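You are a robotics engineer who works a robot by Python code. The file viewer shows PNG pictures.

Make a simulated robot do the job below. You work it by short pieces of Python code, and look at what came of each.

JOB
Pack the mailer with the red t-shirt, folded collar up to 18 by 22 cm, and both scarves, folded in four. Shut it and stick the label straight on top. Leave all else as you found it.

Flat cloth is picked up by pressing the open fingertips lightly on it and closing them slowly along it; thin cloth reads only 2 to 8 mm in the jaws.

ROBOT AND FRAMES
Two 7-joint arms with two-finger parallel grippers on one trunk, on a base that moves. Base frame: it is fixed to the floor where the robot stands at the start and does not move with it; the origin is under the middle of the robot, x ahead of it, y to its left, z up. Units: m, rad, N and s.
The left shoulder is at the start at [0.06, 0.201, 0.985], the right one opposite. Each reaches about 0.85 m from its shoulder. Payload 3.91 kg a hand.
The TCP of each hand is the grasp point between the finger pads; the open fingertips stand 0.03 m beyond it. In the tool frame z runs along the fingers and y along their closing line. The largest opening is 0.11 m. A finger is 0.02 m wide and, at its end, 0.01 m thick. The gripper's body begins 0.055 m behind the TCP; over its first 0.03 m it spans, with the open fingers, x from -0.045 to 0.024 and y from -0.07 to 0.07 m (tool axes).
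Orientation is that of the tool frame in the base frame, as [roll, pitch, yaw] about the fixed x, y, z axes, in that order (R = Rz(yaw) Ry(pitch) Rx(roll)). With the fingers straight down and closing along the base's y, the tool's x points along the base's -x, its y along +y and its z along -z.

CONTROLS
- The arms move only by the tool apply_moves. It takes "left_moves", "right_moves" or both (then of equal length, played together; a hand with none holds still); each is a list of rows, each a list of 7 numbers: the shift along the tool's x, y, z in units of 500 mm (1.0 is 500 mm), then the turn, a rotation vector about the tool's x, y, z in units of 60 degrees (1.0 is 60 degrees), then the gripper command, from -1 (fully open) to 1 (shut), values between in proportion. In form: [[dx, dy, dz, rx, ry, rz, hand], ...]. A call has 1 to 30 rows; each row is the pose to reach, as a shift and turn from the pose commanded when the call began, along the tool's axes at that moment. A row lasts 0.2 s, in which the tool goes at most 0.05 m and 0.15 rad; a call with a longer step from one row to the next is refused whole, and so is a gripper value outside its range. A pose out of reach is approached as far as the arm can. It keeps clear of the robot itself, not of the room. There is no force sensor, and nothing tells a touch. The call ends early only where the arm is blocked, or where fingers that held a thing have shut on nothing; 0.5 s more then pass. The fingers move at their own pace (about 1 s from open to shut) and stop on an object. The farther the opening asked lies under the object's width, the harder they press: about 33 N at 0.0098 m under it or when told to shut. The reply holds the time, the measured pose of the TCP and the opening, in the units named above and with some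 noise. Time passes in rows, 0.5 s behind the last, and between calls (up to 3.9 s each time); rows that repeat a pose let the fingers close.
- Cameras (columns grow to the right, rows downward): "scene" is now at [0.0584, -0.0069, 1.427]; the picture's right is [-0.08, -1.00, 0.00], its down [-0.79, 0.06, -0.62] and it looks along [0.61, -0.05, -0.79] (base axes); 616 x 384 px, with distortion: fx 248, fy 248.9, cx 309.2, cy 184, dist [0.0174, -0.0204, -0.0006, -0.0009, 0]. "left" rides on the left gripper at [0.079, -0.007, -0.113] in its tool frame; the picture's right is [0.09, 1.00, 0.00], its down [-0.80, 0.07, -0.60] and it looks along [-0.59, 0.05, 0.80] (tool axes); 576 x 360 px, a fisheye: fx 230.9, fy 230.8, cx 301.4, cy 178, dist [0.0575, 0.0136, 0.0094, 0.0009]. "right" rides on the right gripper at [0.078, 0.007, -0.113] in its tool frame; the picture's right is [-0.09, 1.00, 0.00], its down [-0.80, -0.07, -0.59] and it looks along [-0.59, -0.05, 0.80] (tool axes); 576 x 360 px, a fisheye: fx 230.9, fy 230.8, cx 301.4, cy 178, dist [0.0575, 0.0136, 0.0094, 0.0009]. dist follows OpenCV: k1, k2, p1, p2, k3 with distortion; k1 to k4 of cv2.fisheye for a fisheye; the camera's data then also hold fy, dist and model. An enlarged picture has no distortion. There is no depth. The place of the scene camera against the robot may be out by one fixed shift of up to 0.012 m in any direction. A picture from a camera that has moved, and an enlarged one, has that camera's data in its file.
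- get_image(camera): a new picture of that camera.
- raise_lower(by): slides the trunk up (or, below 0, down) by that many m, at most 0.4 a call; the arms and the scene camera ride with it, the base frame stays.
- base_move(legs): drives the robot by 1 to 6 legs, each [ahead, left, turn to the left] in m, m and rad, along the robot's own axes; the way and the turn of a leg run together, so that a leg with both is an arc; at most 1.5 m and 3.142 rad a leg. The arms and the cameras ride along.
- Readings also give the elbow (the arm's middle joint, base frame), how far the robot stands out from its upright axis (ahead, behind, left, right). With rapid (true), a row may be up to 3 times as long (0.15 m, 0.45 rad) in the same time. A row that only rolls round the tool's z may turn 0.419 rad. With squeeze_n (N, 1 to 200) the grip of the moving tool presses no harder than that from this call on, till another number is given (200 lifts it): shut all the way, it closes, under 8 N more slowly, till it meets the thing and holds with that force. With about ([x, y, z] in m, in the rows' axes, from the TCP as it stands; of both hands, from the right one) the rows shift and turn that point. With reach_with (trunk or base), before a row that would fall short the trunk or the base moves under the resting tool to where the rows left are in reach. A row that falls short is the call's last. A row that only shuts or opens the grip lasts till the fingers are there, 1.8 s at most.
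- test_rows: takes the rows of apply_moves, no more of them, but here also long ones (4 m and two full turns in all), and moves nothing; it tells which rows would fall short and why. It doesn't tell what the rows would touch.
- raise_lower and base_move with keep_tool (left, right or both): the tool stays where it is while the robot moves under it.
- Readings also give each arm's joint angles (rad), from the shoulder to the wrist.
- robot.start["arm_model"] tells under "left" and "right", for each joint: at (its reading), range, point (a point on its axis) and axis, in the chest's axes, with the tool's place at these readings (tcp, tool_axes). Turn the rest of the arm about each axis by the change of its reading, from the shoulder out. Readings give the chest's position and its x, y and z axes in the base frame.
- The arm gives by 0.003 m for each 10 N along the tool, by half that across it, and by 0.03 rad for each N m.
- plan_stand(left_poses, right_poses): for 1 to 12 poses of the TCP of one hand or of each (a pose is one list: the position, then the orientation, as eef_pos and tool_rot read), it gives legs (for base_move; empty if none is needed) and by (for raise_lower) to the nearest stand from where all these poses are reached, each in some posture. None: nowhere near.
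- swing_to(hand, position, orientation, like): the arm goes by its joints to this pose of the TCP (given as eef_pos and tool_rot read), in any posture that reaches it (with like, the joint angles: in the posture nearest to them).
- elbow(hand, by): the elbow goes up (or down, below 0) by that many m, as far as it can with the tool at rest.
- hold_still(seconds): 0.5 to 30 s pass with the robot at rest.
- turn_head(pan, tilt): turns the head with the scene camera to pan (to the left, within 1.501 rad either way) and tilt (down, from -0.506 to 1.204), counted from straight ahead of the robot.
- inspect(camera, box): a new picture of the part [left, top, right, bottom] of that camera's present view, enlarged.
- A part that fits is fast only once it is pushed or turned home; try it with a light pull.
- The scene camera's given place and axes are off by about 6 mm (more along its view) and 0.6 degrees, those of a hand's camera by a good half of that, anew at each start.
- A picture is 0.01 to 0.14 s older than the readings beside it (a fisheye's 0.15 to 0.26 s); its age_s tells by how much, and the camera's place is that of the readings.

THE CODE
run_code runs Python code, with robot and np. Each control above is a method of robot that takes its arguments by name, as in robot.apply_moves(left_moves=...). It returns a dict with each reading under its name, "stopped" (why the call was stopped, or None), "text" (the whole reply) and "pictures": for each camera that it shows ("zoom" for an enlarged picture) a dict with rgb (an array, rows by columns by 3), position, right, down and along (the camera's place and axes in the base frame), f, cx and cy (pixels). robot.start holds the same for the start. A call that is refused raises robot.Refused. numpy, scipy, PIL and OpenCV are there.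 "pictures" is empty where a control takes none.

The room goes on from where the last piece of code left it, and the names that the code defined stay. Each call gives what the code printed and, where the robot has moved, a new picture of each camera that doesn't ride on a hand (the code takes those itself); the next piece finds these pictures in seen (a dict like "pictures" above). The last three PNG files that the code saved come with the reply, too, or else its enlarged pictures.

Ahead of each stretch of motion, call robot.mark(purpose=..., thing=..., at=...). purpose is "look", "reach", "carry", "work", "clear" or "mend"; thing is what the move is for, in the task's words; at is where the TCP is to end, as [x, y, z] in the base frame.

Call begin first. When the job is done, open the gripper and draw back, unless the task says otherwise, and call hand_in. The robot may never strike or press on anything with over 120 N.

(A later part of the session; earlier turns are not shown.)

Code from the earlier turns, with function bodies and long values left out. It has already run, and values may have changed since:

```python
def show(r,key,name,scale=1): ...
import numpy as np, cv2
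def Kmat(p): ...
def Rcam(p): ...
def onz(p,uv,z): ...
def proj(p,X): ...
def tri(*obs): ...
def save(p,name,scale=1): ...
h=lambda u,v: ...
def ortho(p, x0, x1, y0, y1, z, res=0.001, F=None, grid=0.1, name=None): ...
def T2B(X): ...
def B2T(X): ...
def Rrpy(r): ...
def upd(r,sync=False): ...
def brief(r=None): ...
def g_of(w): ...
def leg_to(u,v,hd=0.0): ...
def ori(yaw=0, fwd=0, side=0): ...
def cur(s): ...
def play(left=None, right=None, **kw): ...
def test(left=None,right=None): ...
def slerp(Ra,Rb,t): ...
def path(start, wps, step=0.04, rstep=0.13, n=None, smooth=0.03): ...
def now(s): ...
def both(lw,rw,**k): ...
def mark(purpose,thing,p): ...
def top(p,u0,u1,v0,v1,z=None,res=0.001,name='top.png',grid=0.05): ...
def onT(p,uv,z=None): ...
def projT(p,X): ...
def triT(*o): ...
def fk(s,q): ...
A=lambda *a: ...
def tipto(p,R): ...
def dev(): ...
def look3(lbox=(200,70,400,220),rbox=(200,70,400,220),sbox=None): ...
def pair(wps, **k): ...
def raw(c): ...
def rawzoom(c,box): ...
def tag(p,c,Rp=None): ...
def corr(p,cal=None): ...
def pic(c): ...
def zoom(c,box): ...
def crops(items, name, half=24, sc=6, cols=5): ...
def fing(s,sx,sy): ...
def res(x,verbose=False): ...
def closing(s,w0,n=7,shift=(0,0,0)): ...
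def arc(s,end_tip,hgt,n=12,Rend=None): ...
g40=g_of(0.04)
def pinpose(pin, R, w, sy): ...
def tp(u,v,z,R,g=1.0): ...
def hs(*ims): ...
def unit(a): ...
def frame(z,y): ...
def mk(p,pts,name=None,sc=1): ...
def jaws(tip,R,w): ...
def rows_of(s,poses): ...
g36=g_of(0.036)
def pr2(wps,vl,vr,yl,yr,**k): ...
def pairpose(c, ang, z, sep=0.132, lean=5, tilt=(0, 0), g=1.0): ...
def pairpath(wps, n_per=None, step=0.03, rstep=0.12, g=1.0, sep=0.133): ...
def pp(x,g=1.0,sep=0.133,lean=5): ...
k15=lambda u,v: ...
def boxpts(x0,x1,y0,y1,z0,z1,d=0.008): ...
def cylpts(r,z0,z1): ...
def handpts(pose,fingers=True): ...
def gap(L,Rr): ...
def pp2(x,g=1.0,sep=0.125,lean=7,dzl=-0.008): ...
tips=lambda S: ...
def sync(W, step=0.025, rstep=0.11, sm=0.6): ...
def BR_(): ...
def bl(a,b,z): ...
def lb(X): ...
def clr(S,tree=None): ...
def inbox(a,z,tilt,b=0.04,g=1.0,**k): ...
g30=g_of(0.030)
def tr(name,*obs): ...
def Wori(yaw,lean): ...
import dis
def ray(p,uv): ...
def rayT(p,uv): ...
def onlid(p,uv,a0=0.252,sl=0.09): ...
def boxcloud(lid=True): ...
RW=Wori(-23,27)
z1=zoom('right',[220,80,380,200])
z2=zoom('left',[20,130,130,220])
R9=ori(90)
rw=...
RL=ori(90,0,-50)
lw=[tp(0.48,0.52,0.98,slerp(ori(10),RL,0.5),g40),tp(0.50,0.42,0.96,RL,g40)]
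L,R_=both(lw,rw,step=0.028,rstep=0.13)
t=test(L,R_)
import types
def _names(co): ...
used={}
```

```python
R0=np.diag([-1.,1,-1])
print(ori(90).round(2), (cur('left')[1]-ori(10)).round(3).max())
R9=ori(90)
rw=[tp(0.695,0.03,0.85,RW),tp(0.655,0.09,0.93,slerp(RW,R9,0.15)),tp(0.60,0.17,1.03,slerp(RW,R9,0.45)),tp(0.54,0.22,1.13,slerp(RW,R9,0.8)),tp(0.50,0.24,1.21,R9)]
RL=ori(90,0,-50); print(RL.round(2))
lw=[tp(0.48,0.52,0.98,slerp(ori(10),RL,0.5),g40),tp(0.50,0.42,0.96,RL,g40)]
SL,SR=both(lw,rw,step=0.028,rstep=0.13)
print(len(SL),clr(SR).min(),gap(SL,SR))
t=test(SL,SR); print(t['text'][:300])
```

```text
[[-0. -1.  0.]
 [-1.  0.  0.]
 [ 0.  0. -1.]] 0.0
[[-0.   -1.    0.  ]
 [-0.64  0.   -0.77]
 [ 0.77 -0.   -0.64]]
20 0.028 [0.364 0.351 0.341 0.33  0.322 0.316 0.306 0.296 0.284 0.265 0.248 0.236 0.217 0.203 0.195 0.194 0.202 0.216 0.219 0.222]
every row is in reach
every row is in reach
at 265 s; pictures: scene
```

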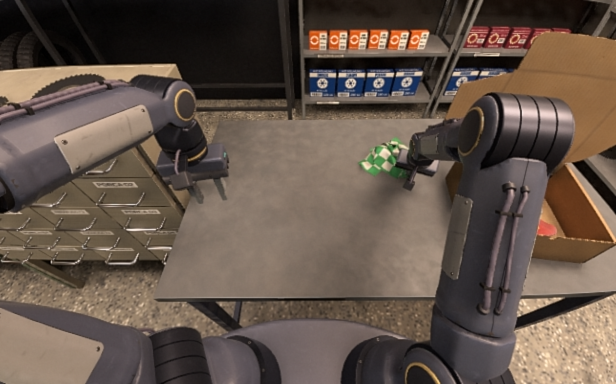

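```python
mark('carry','green scarf',tipto(A(0.50,0.24,1.21),R9))
play(SL,SR); brief(); dev()
zs=zoom('scene',[240,100,460,290]); save(zs,'zs.png',2)
pl=pic('left'); save(pl,'l.png',2)
pr=pic('right'); save(pr,'r.png',2)
```

```text
t 270.5 stopped None
left T [0.5007 0.4436 0.9795] w 0.0398 z [-0.   -0.77 -0.64] y [-1.  0.  0.] elb [0.26 0.58 1.3 ] q [-0.68  0.39 -0.85  1.93  0.88  1.22  0.99]
right T [0.5003 0.2411 1.2402] w 0.0022 z [-0.  0. -1.] y [-1.  0.  0.] elb [0.23 0.14 1.31] q [-0.94  0.41 -0.56  0.92 -0.12  2.01 -1.22]
base T [0.0961 0.3517] head -0.003 chest z 0.984
left meas-cmd mm [0.7 0.6 0.2] tip z 0.9602 w 0.0398
right meas-cmd mm [0.3 1.1 0.2] tip z 1.2102 w 0.0022
at 272 s; pictures: scene, zs.png, l.png, r.png
```

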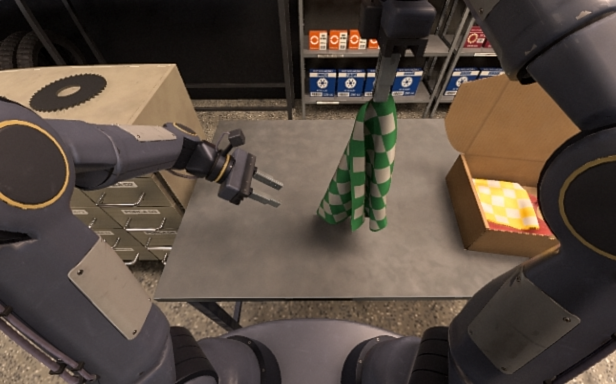

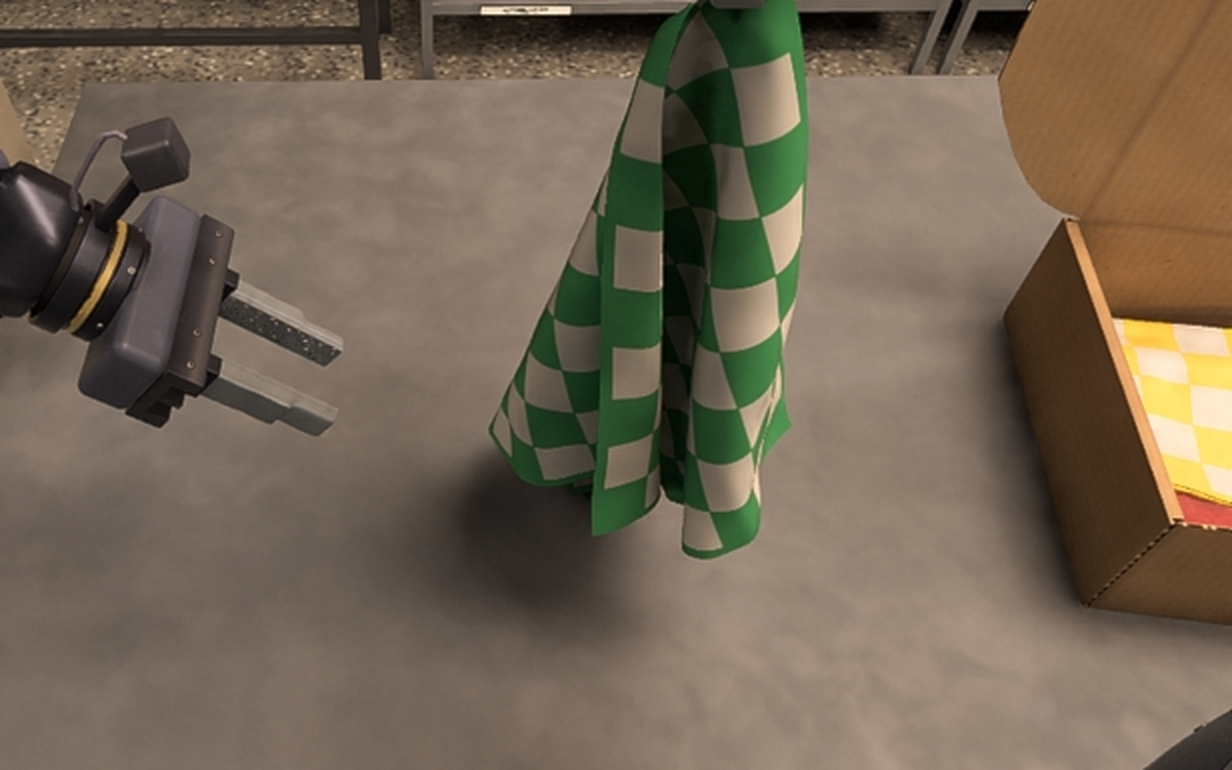

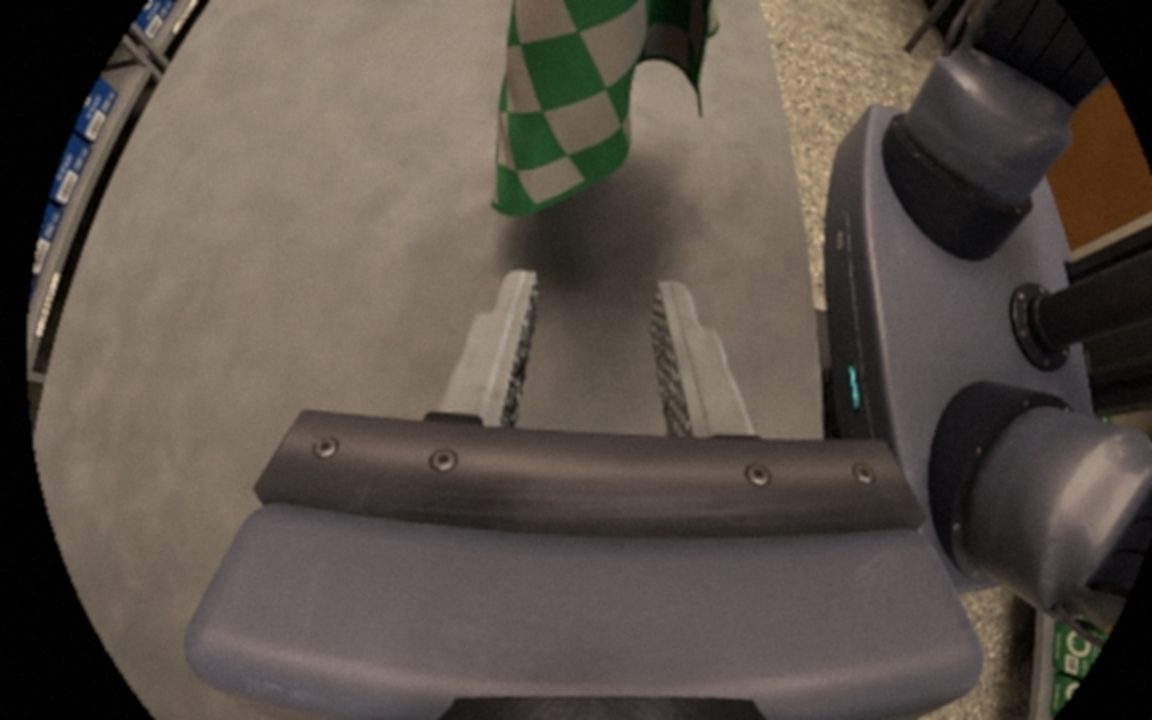

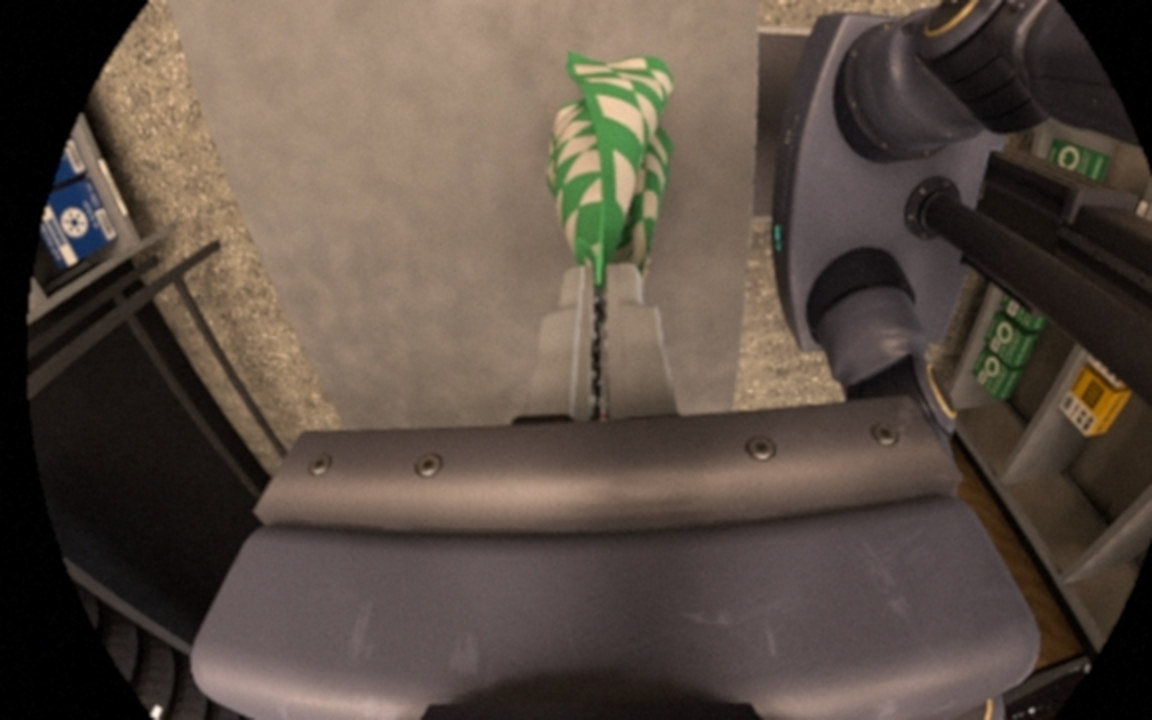

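```python
zl=zoom('left',[280,0,400,100]); save(zl,'zl.png',2)
zs=zoom('scene',[325,180,395,240]); save(zs,'zs.png',2)
```

```text
at 276 s; pictures: zl.png, zs.png
```

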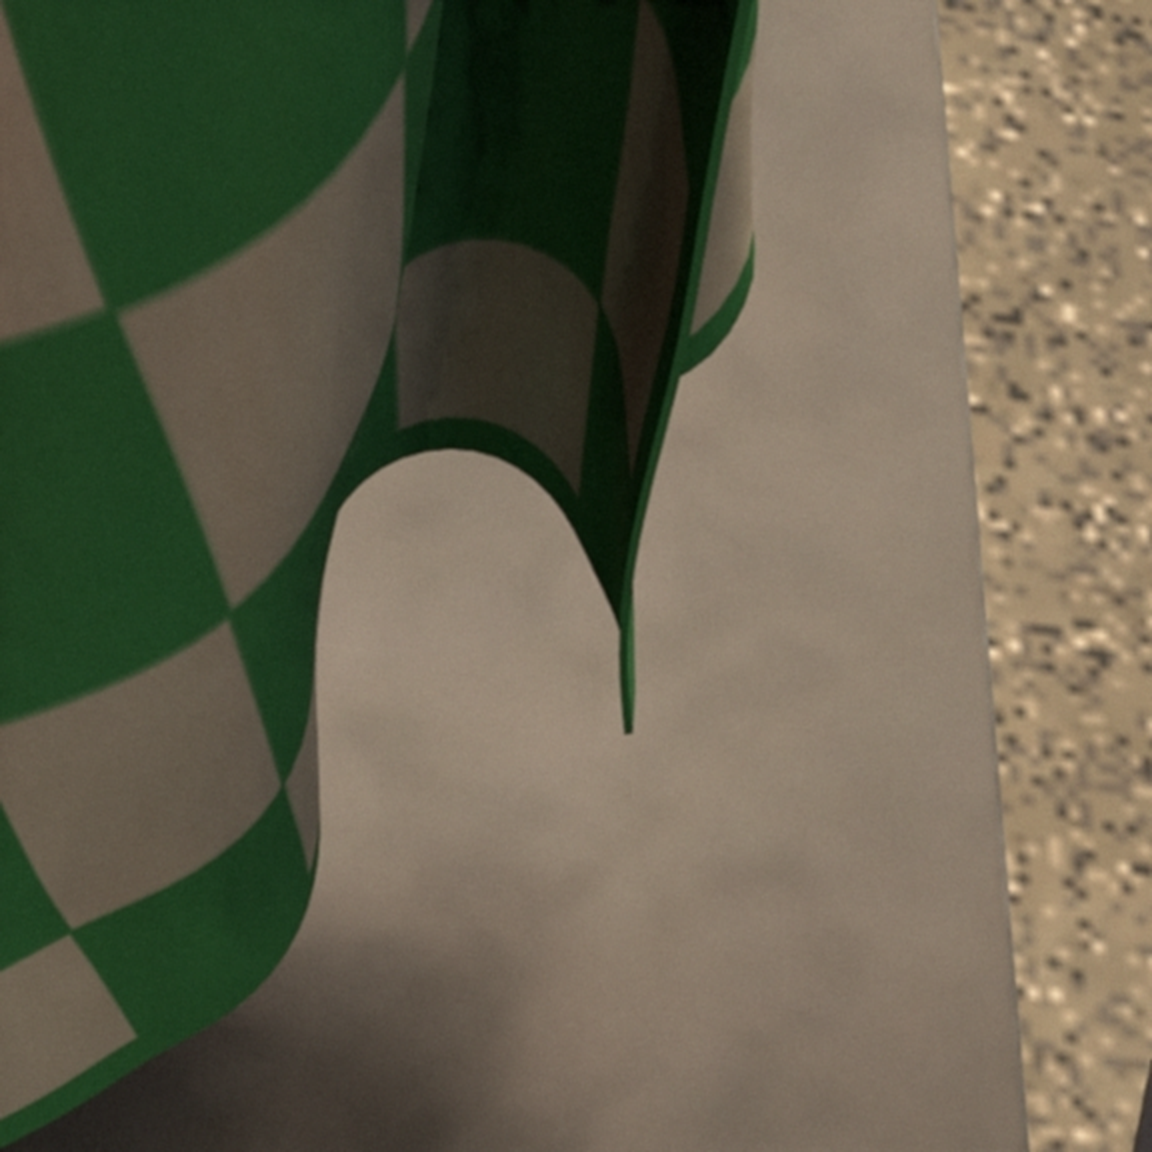

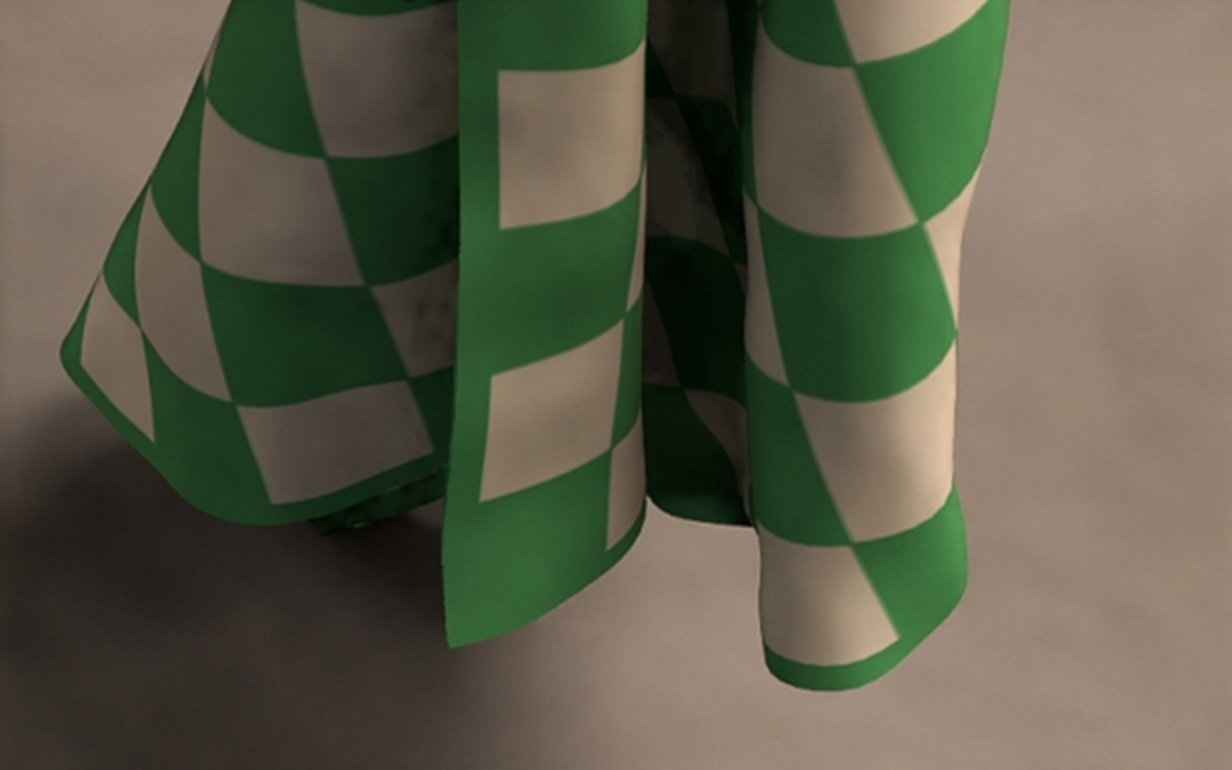

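```python
tr('tip',(zl,(628,733)),(zs,(449,647)))
tr('white bottom corner',(zl,(578,494)),(zs,(607,549)))
tr('cross',(zl,(599,302)),(zs,(611,448)))
tr('edge white corner',(zl,(631,480)),(zs,(481,501)))
tr('back fold cross',(zl,(230,612)),(zs,(371,286)))
tr('back fold corner',(zl,(135,1037)),(zs,(272,504)))
tr('back fold corner2',(zl,(309,868)),(zs,(432,452)))
tr('back fold cross',(zl,(71,932)),(zs,(236,404)))
tr('back fold cross',(zl,(283,784)),(zs,(408,379)))
```

```text
tip (array([0.4385, 0.2654, 0.8992]), [0.0028, 0.0028])
white bottom corner (array([0.45  , 0.2371, 0.9125]), [0.004, 0.004])
cross (array([0.4548, 0.2394, 0.9399]), [0.0034, 0.0034])
edge white corner (array([0.4487, 0.262 , 0.9343]), [0.0022, 0.0022])
back fold cross (array([0.4997, 0.2775, 0.926 ]), [0.0041, 0.0041])
back fold corner (array([0.5057, 0.2876, 0.8455]), [0.0008, 0.0008])
back fold corner2 (array([0.4868, 0.2667, 0.8783]), [0.011, 0.011])
back fold cross (array([0.5141, 0.2949, 0.8756]), [0.0039, 0.0039])
back fold cross (array([0.4924, 0.2716, 0.8981]), [0.0093, 0.0093])
at 276 s; pictures: none, as the robot has not moved
```

```python
RL2=ori(90,0,-75)
lw=[tp(0.465,0.35,0.932,slerp(RL,RL2,0.6),g36),tp(0.446,0.30,0.922,RL2,g36),tp(0.446,0.241,0.909,RL2,g36)]
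SL=path(now('left'),lw,step=0.025,rstep=0.1)
t=test(SL,None); print(len(SL),t['text'][:300])
if 'every row' in t['text']:
    mark('reach','green scarf, second corner',lw[-1][0])
    play(SL,None); brief(); dev()
    zl=zoom('left',[220,70,380,210]); save(zl,'zl.png',1.5)
    zs=zoom('scene',[315,180,395,245]); save(zs,'zs.png',2)
```

```text
every row is in reach
8 every row is in reach
t 279.0 stopped None
left T [0.4462 0.2697 0.9178] w 0.0367 z [ 0.   -0.97 -0.25] y [-1. -0.  0.] elb [0.34 0.51 1.26] q [-0.62  0.75 -0.44  2.18  1.73  1.19  0.36]
right T [0.5004 0.2404 1.2398] w 0.0022 z [-0.  0. -1.] y [-1.  0.  0.] elb [0.23 0.14 1.31] q [-0.93  0.4  -0.56  0.92 -0.12  2.01 -1.21]
base T [0.0961 0.3517] head -0.003 chest z 0.984
left meas-cmd mm [ 0.2 -0.3  1. ] tip z 0.9102 w 0.0367
right meas-cmd mm [ 0.4  0.4 -0.2] tip z 1.2098 w 0.0022
at 279 s; pictures: scene, zl.png, zs.png
```

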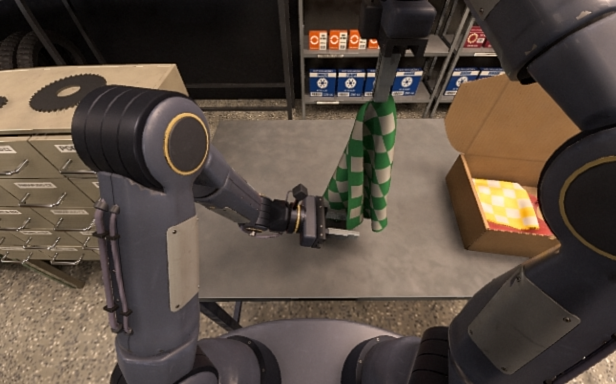

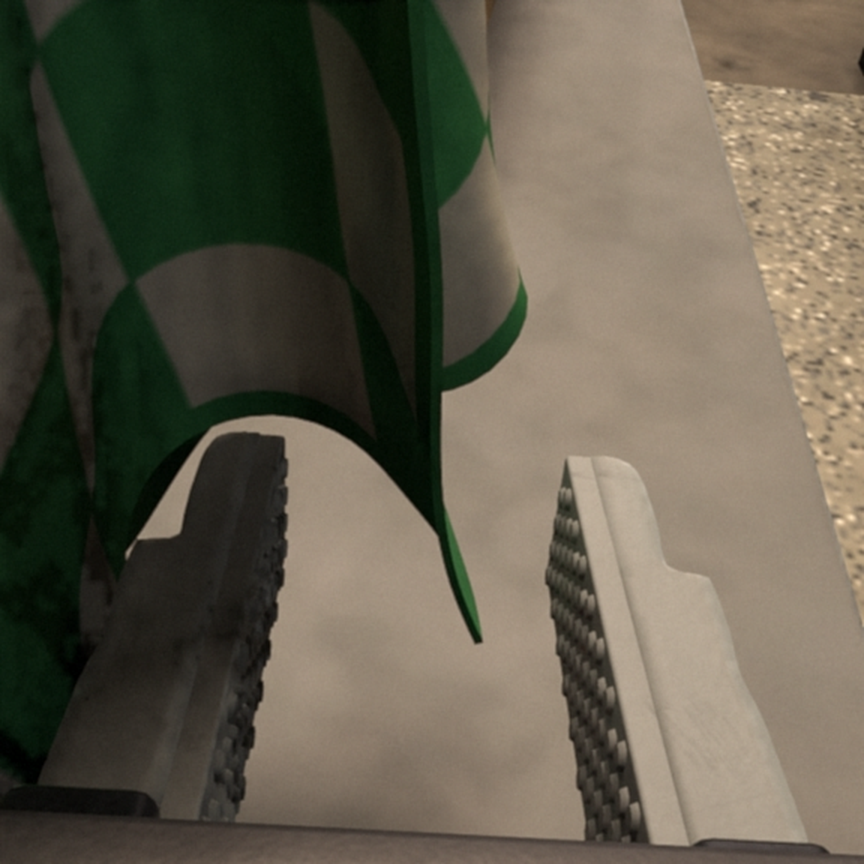

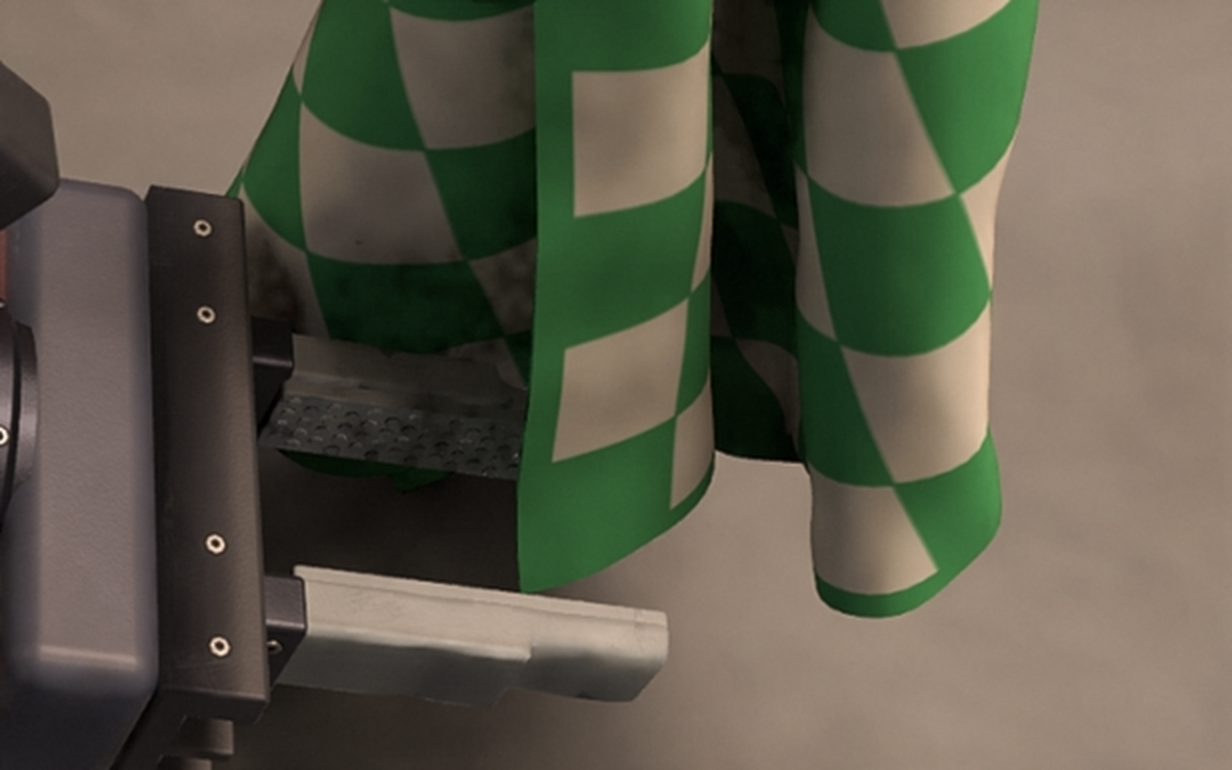

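```python
def tr2(name,*obs):
    r=triT(*[(p,uv) for p,uv in obs]); print(name,r); return r[0]
X1=tr2('tip',(zl,k15(479,643)),(zs,h(523,592)))
X2=tr2('white bottom corner',(zl,k15(375,440)),(zs,h(671,509)))
X3=tr2('cross',(zl,k15(349,280)),(zs,h(676,416)))
X4=tr2('finger',(zl,k15(568,457)),(zs,h(665,612)))
p_,R_=cur('left')
for X in(X1,X2,X3,X4): print(((X-p_)@R_).round(4))
```

```text
tip (array([0.4374, 0.2636, 0.9088]), [0.0009, 0.0009])
white bottom corner (array([0.4525, 0.2334, 0.9152]), [0.0009, 0.0009])
cross (array([0.4567, 0.2362, 0.9424]), [0.0006, 0.0006])
finger (array([0.4266, 0.2388, 0.9197]), [0.0006, 0.0006])
[-0.006   0.0086  0.0082]
[ 0.0079 -0.0065  0.0358]
[ 0.0335 -0.0107  0.026 ]
[0.0109 0.0194 0.0294]
at 279 s; pictures: none, as the robot has not moved
```

```python
p_,R_=cur('left'); q1=p_+0.007*R_[:,0]
play([(q1,R_,g_of(0.028)),(q1,R_,g_of(0.014)),(q1,R_,1.0),(q1,R_,1.0)],None); dev()
zl=zoom('left',[220,70,380,210]); save(zl,'zl.png',1.5)
zs=zoom('scene',[315,180,395,245]); save(zs,'zs.png',2)
```

```text
left meas-cmd mm [ 0.1 -0.3  0.4] tip z 0.9163 w 0.002
right meas-cmd mm [ 0.4  0.3 -0.2] tip z 1.2098 w 0.0022
at 281 s; pictures: scene, zl.png, zs.png
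```

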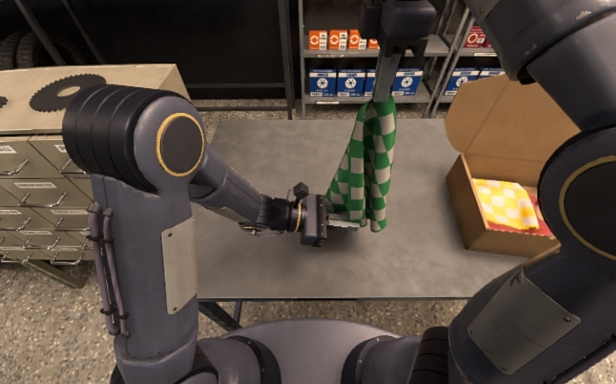

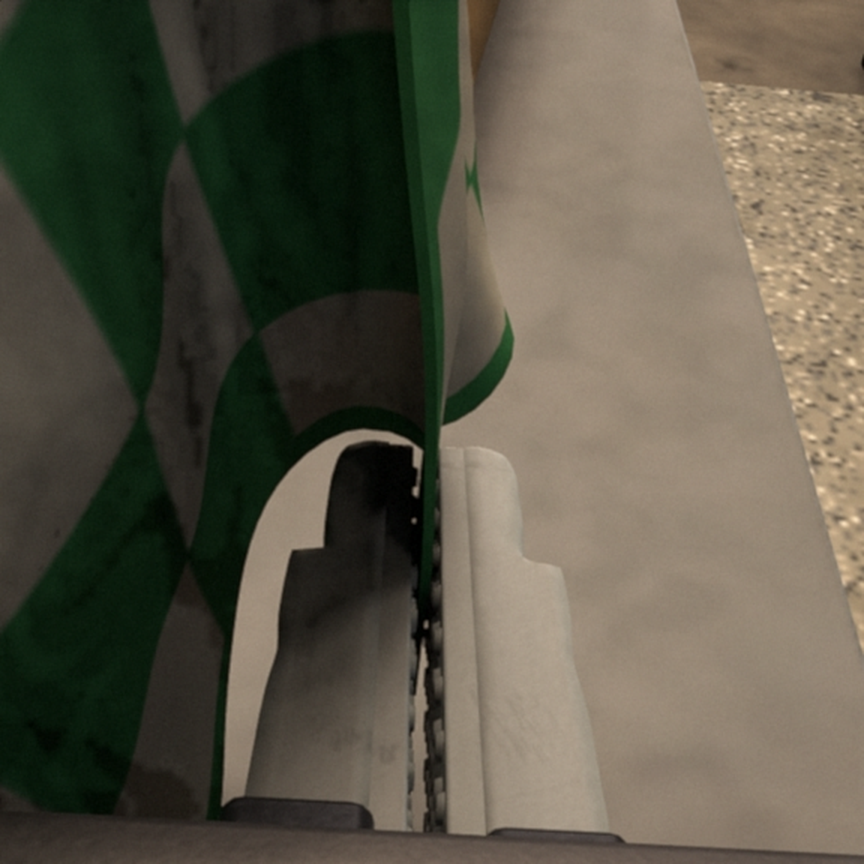

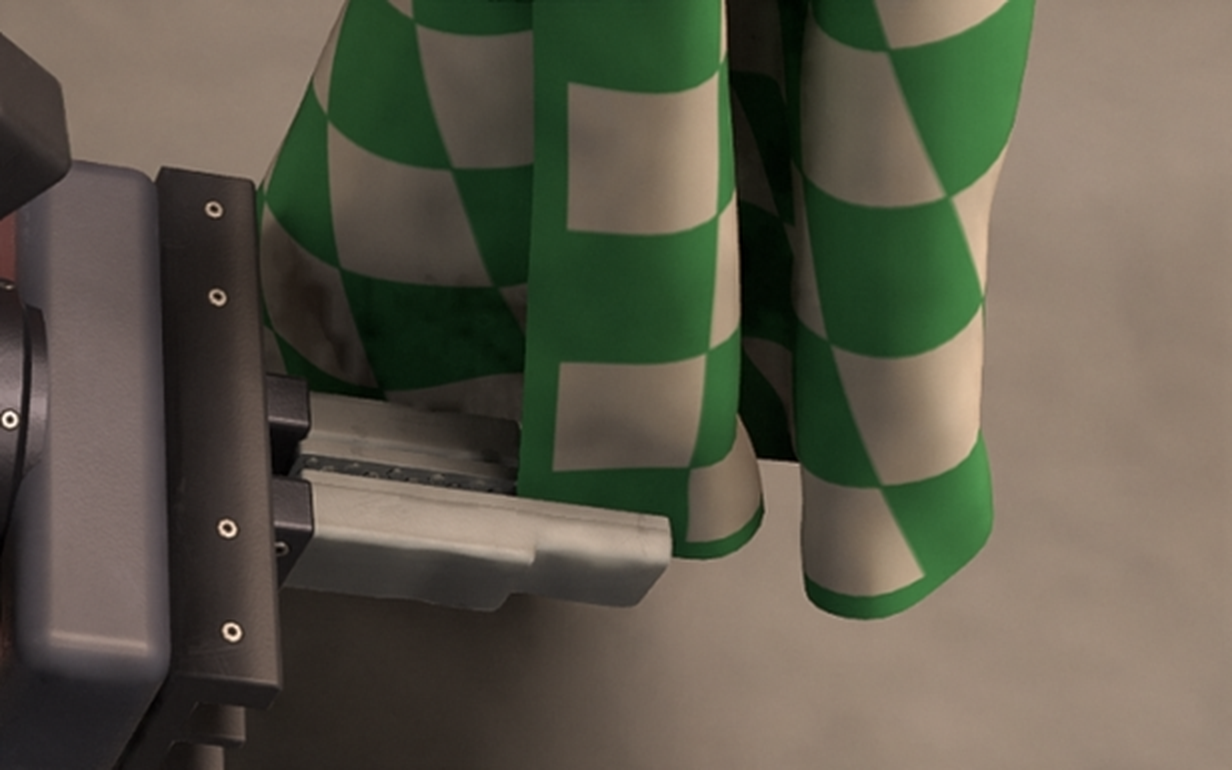

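```python
Wp=[]
for s_ in np.linspace(0,1,7)[1:]:
    rt=A(0.50,0.24,1.21)*(1-s_)+A(0.45,0.21,1.17)*s_+A(0,0,0.02*np.sin(np.pi*s_))
    an=np.radians(90*s_); rad=0.285-0.012*np.sin(np.pi*s_)
    du=-0.054*(1-s_); r2=np.sqrt(rad**2-du**2)
    lt=rt+A(du,r2*np.sin(an),-r2*np.cos(an))
    Wp.append((tp(*lt,ori(90,0,-75*(1-s_))),tp(*rt,R9)))
SL,SR=sync(Wp,step=0.03,rstep=0.11)
t=test(SL,SR); print(len(SL),t['text'][:300]); print(gap(SL,SR).min(), np.linalg.norm(tips(SL)-tips(SR),axis=1).round(3))
if 'every row' in t['text']:
    mark('work','green scarf',Wp[-1][0][0])
    play(SL,SR)
    upd(robot.base_move(legs=[leg_to(0.055,0.352)]),True); brief(); dev()
    zs=zoom('scene',[170,100,450,330]); save(zs,'zs.png',2)
    pl=pic('left'); pr=pic('right'); save(pl,'l.png',1.5); save(pr,'r.png',1.5)
```

```text
every row is in reach
13 every row is in reach
0.123 [0.289 0.282 0.276 0.274 0.273 0.271 0.272 0.271 0.273 0.274 0.277 0.28  0.285]
t 286.7 stopped None
left T [0.4076 0.4969 1.2008] w 0.002 z [ 0. -0. -1.] y [-1.   -0.01 -0.  ] elb [0.13 0.62 1.31] q [-1.16  0.16 -0.68  1.3  -0.22  1.87  2.  ]
right T [0.409  0.2117 1.2003] w 0.0022 z [-0.  0. -1.] y [-1. -0.  0.] elb [0.14 0.09 1.32] q [-1.21  0.18 -0.75  1.3  -0.19  1.86 -1.15]
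base T [0.0537 0.3525] head 0.001 chest z 0.9838
left meas-cmd mm [0. 0. 0.] tip z 1.1708 w 0.002
right meas-cmd mm [0. 0. 0.] tip z 1.1703 w 0.0022
at 287 s; pictures: scene, zs.png, l.png, r.png
```

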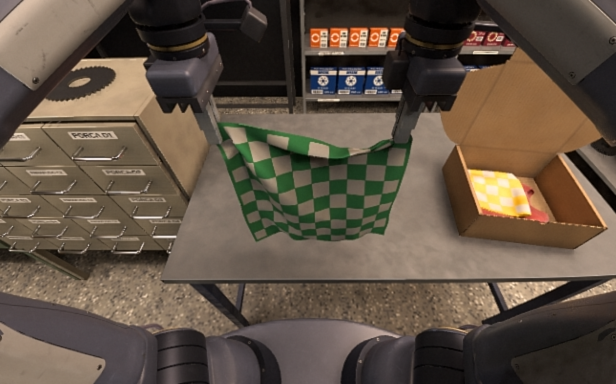

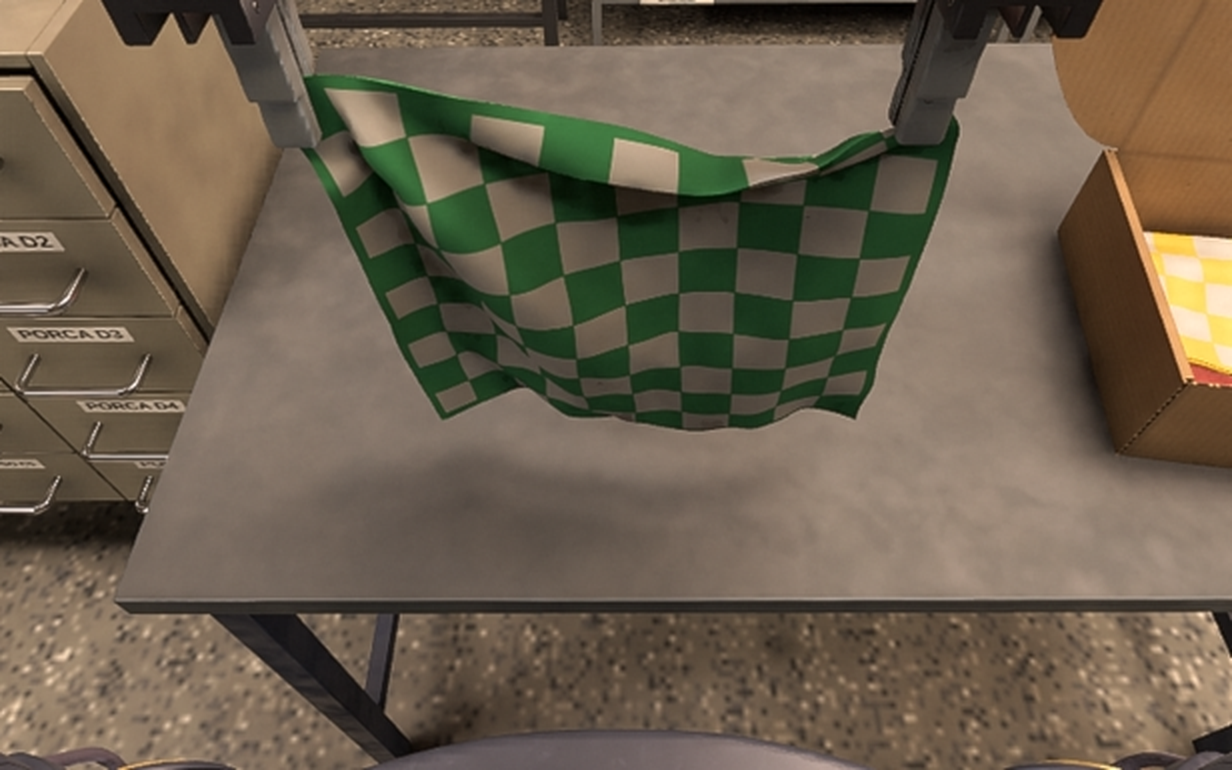

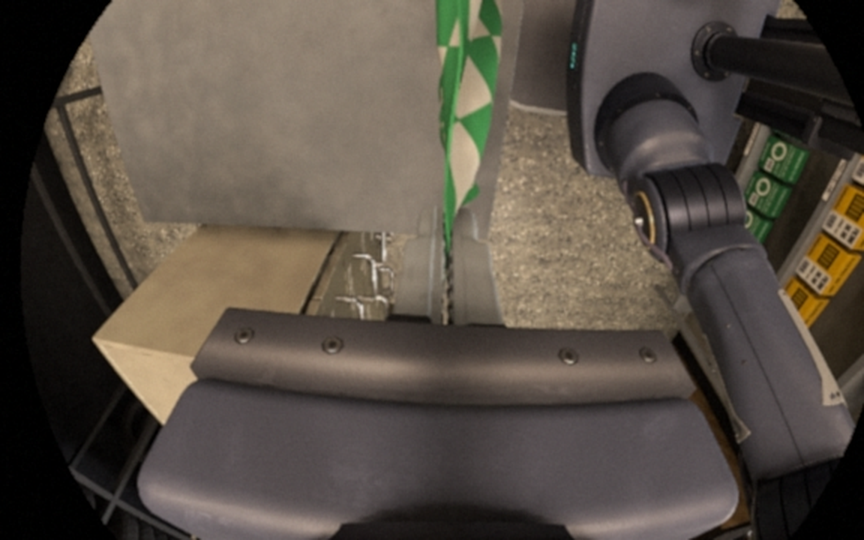

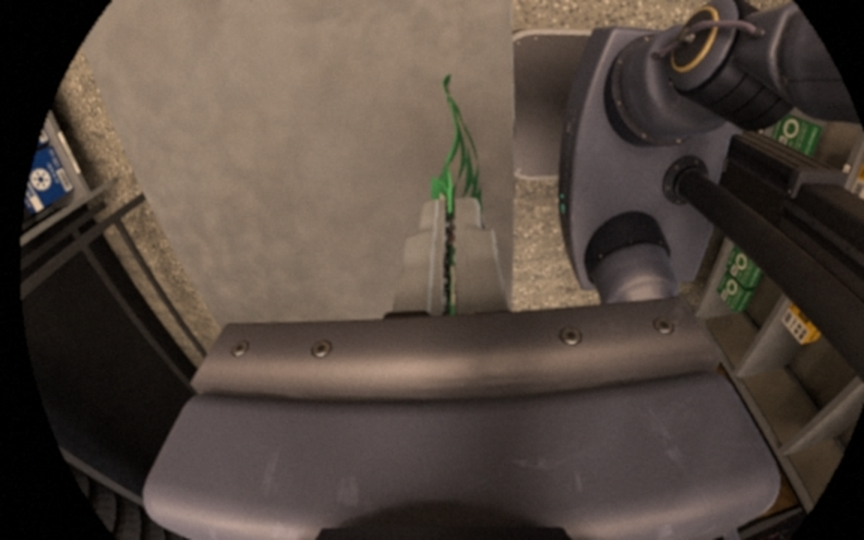

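```python
W0=[(0.36,1.16),(0.30,1.145),(0.292,1.07),(0.36,1.06),(0.43,1.02),(0.51,0.96),(0.635,0.885)]
offs=[(0,-0.004),(0,-0.01),(0,-0.014),(-0.002,-0.014),(-0.006,-0.012),(-0.011,-0.008),(-0.015,-0.003)]
vl,vr=0.503,0.206
Wp=[(tp(u,vl,z,R9),tp(u+du,vr,z+dz,R9)) for (u,z),(du,dz) in zip(W0,offs)]
SL,SR=sync(Wp,step=0.025)
t=test(SL,SR); print(len(SL),t['text'][:300])
if 'every row' in t['text']:
    mark('work','green scarf',Wp[-1][1][0])
    play(SL,SR); brief(); dev()
    zs=zoom('scene',[200,120,420,300]); save(zs,'zs.png',2)
    top(zs,0.30,0.72,0.14,0.58,z=0.802,res=0.0005,grid=0.02,name='t1.png')
```

```text
every row is in reach
24 every row is in reach
t 294.8 stopped None
left T [0.635  0.5037 0.9143] w 0.002 z [ 0.  0. -1.] y [-1. -0. -0.] elb [0.34 0.51 1.23] q [-0.51  0.88 -0.65  1.19  0.14  1.21  1.58]
right T [0.6194 0.2055 0.9117] w 0.0022 z [-0.  0. -1.] y [-1. -0.  0.] elb [0.33 0.2  1.24] q [-0.56  0.86 -0.68  1.27  0.16  1.18 -1.56]
base T [0.0536 0.3526] head 0.001 chest z 0.9837
left meas-cmd mm [-0.   0.7 -0.7] tip z 0.8843 w 0.002
right meas-cmd mm [-0.6 -0.5 -0.3] tip z 0.8817 w 0.0022
at 295 s; pictures: scene, zs.png, t1.png
```

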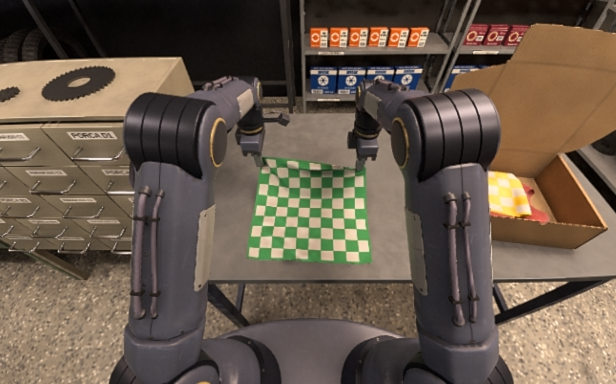

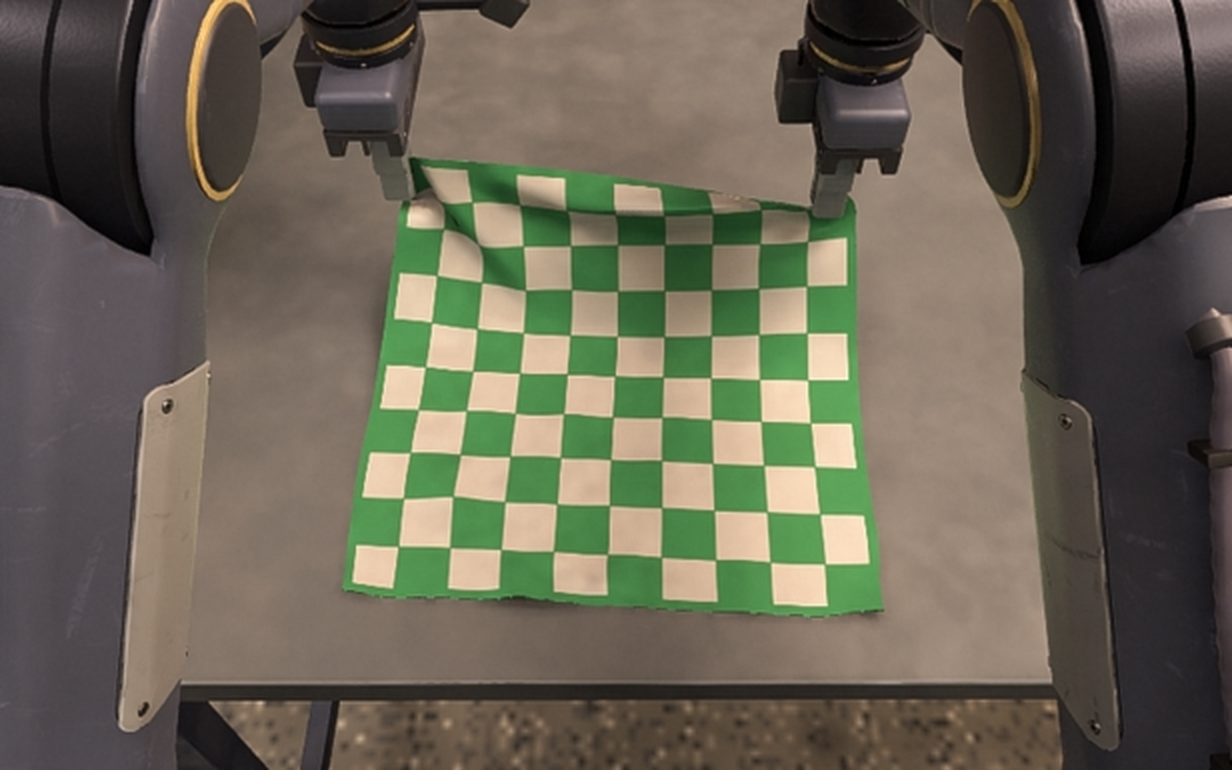

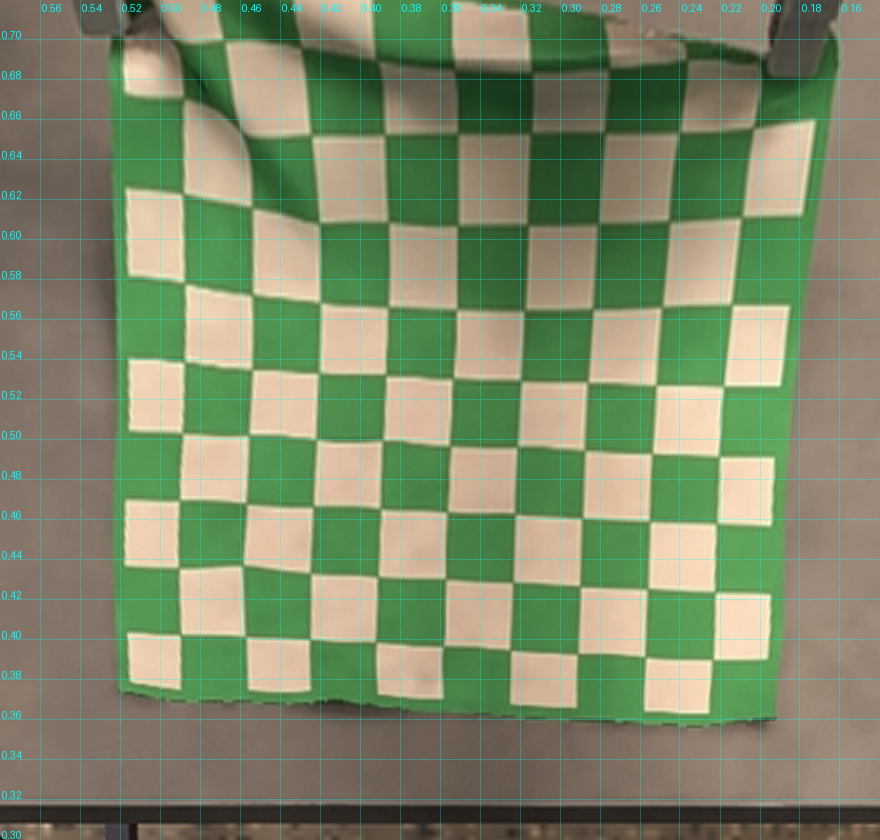

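```python
la=[(0.602,0.912),(0.538,0.918),(0.478,0.899),(0.428,0.861),(0.401,0.815)]
ra=[(0.585,0.902),(0.523,0.906),(0.467,0.889),(0.424,0.855),(0.402,0.815)]
Wp=[(tp(a[0],0.503+0.003*i/4,a[1],R9),tp(b[0],0.206+0.002*i/4,b[1],R9)) for i,(a,b) in enumerate(zip(la,ra))]
SL,SR=sync(Wp,step=0.02)
t=test(SL,SR); print(len(SL),t['text'][:300])
if 'every row' in t['text']:
    mark('work','green scarf',Wp[-1][1][0])
    play(SL,SR); brief(); dev()
    zs=zoom('scene',[220,160,400,290]); save(zs,'zs.png',2)
    top(zs,0.32,0.60,0.14,0.58,z=0.804,res=0.0005,grid=0.02,name='t1.png')
    zl=zoom('left',[180,20,420,200]); zr=zoom('right',[180,20,420,200]); 
    from PIL import Image
    Image.fromarray(np.hstack([zl['rgb'],zr['rgb']])).save('lr.png')
```

```text
every row is in reach
15 every row is in reach
t 298.6 stopped None
left T [0.4011 0.5061 0.8445] w 0.002 z [ 0.  0. -1.] y [-1. -0. -0.] elb [0.22 0.54 1.3 ] q [-0.85  0.51 -0.75  2.19 -0.02  0.62  1.74]
right T [0.4015 0.2078 0.8447] w 0.0022 z [-0.  0. -1.] y [-1. -0.  0.] elb [0.22 0.18 1.3 ] q [-0.9   0.54 -0.76  2.18  0.03  0.62 -1.4 ]
base T [0.0536 0.3526] head 0.001 chest z 0.9841
left meas-cmd mm [ 0.1  0.1 -0.5] tip z 0.8145 w 0.002
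right meas-cmd mm [-0.5 -0.2 -0.3] tip z 0.8147 w 0.0022
at 299 s; pictures: scene, zs.png, t1.png, lr.png
```

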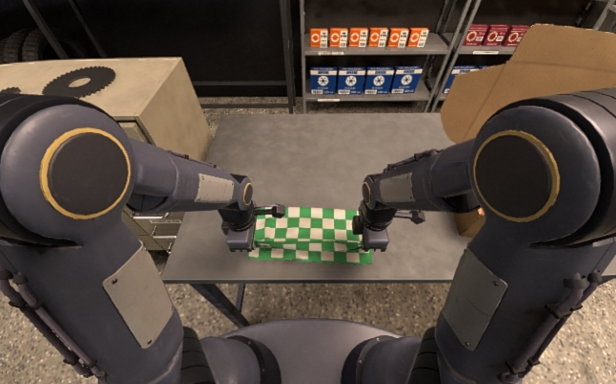

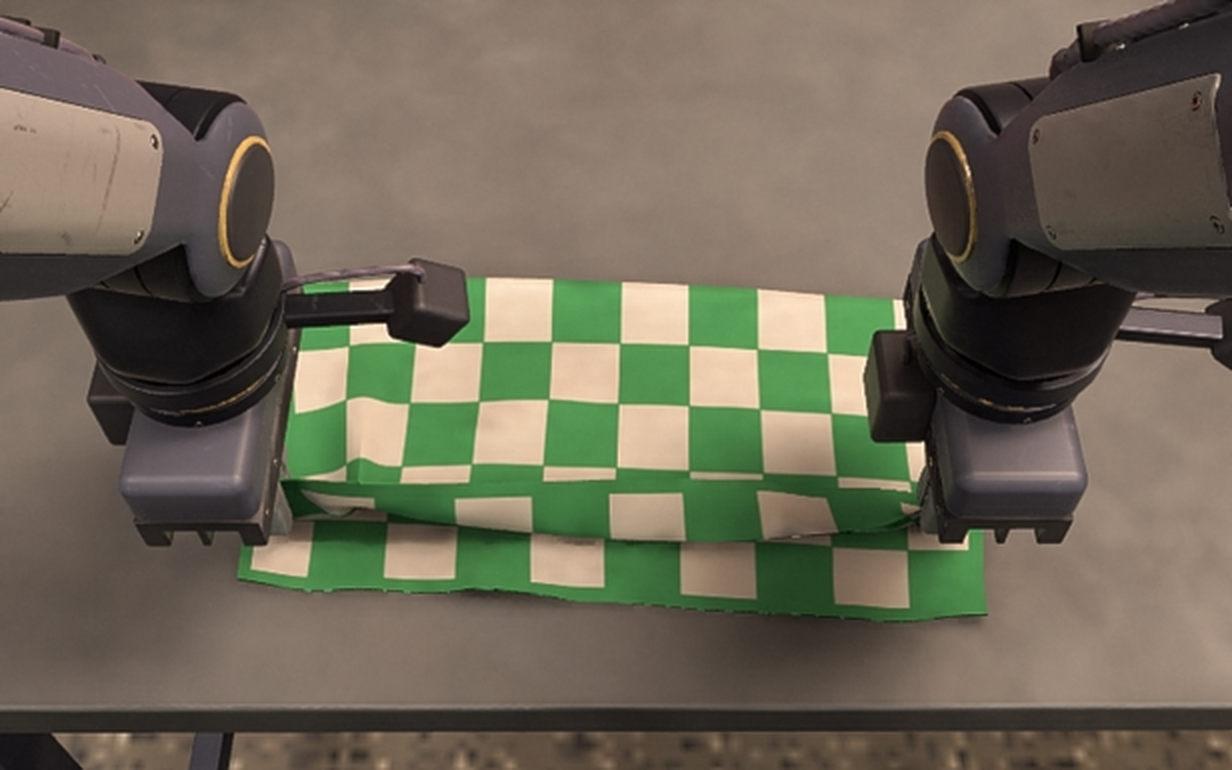

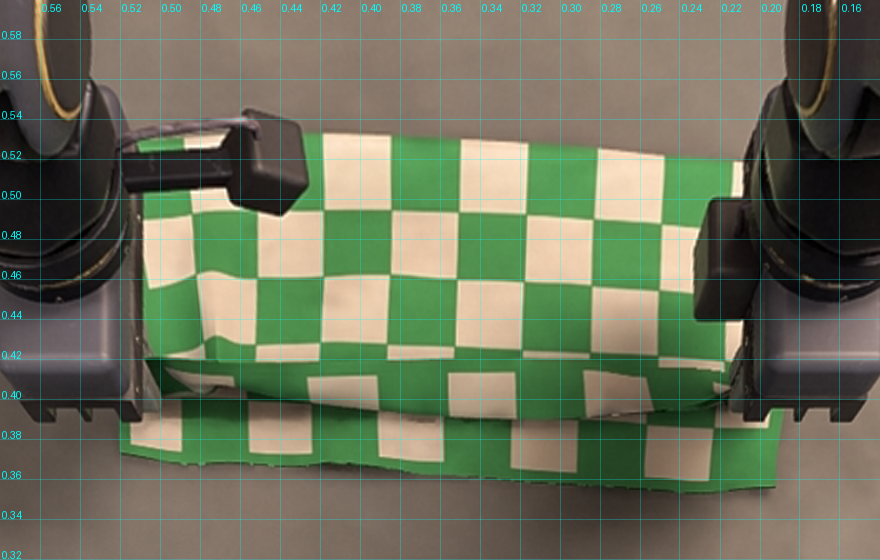

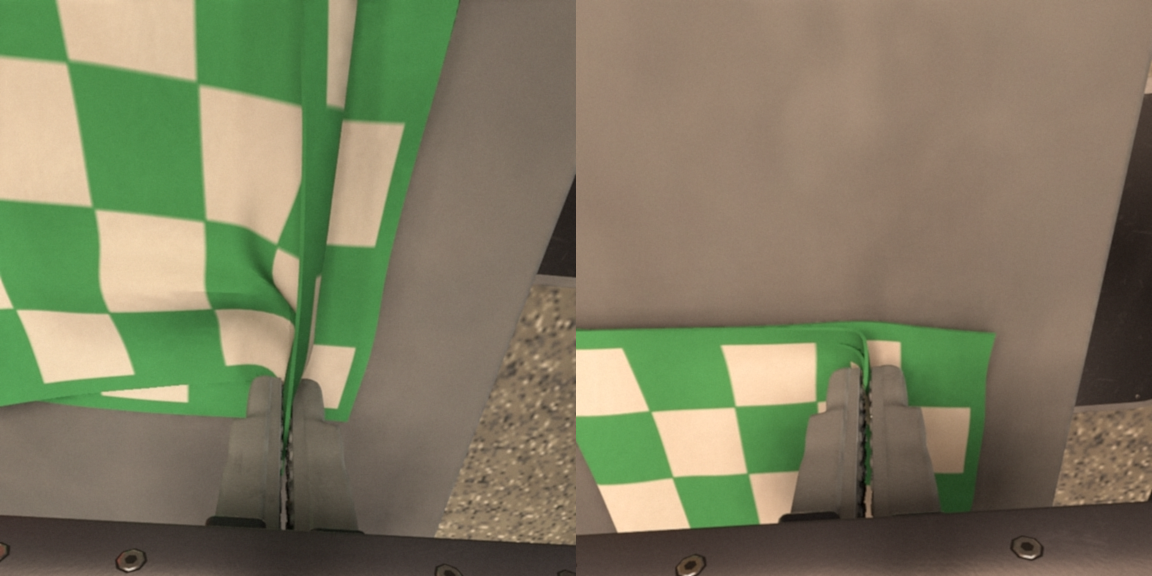

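```python
gw=g_of(0.024)
def br(v,u0):
    return [tp(u0-0.004,v,0.815,R9,g_of(0.016)),tp(u0-0.011,v,0.815,R9,gw),tp(u0-0.018,v,0.815,R9,gw),tp(u0-0.028,v,0.815,R9,gw),tp(u0-0.039,v,0.815,R9,gw),tp(u0-0.050,v,0.816,R9,gw),tp(u0-0.059,v,0.822,R9,gw),tp(u0-0.062,v,0.84,R9,gw),tp(u0-0.055,v,0.87,R9,g30)]
SL=br(0.506,0.401); SR=br(0.208,0.400)
t=test(SL,SR); print(len(SL),t['text'][:300])
if 'every row' in t['text']:
    mark('clear','green scarf',SR[-1][0])
    play(SL,SR); brief(); dev()
    zs=zoom('scene',[220,160,400,290]); save(zs,'zs.png',2)
    top(zs,0.32,0.60,0.14,0.58,z=0.804,res=0.0005,grid=0.02,name='t1.png')
    zl=zoom('left',[120,0,420,220]); zr=zoom('right',[120,0,420,220]); 
    Image.fromarray(np.hstack([zl['rgb'],zr['rgb']])).save('lr.png')
```

```text
every row is in reach
9 every row is in reach
t 301.2 stopped None
left T [0.3459 0.5063 0.9005] w 0.03 z [ 0.  0. -1.] y [-1. -0. -0.] elb [0.14 0.6  1.32] q [-1.23  0.21 -0.95  2.3  -0.23  0.83  2.01]
right T [0.3451 0.2074 0.9003] w 0.0302 z [-0.  0. -1.] y [-1. -0.  0.] elb [0.14 0.12 1.32] q [-1.31  0.26 -1.02  2.3  -0.15  0.82 -1.17]
base T [0.0536 0.3526] head 0.001 chest z 0.9835
left meas-cmd mm [-0.1  0.3  0.5] tip z 0.8705 w 0.03
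right meas-cmd mm [ 0.1 -0.6  0.3] tip z 0.8703 w 0.0302
at 301 s; pictures: scene, zs.png, t1.png, lr.png
```

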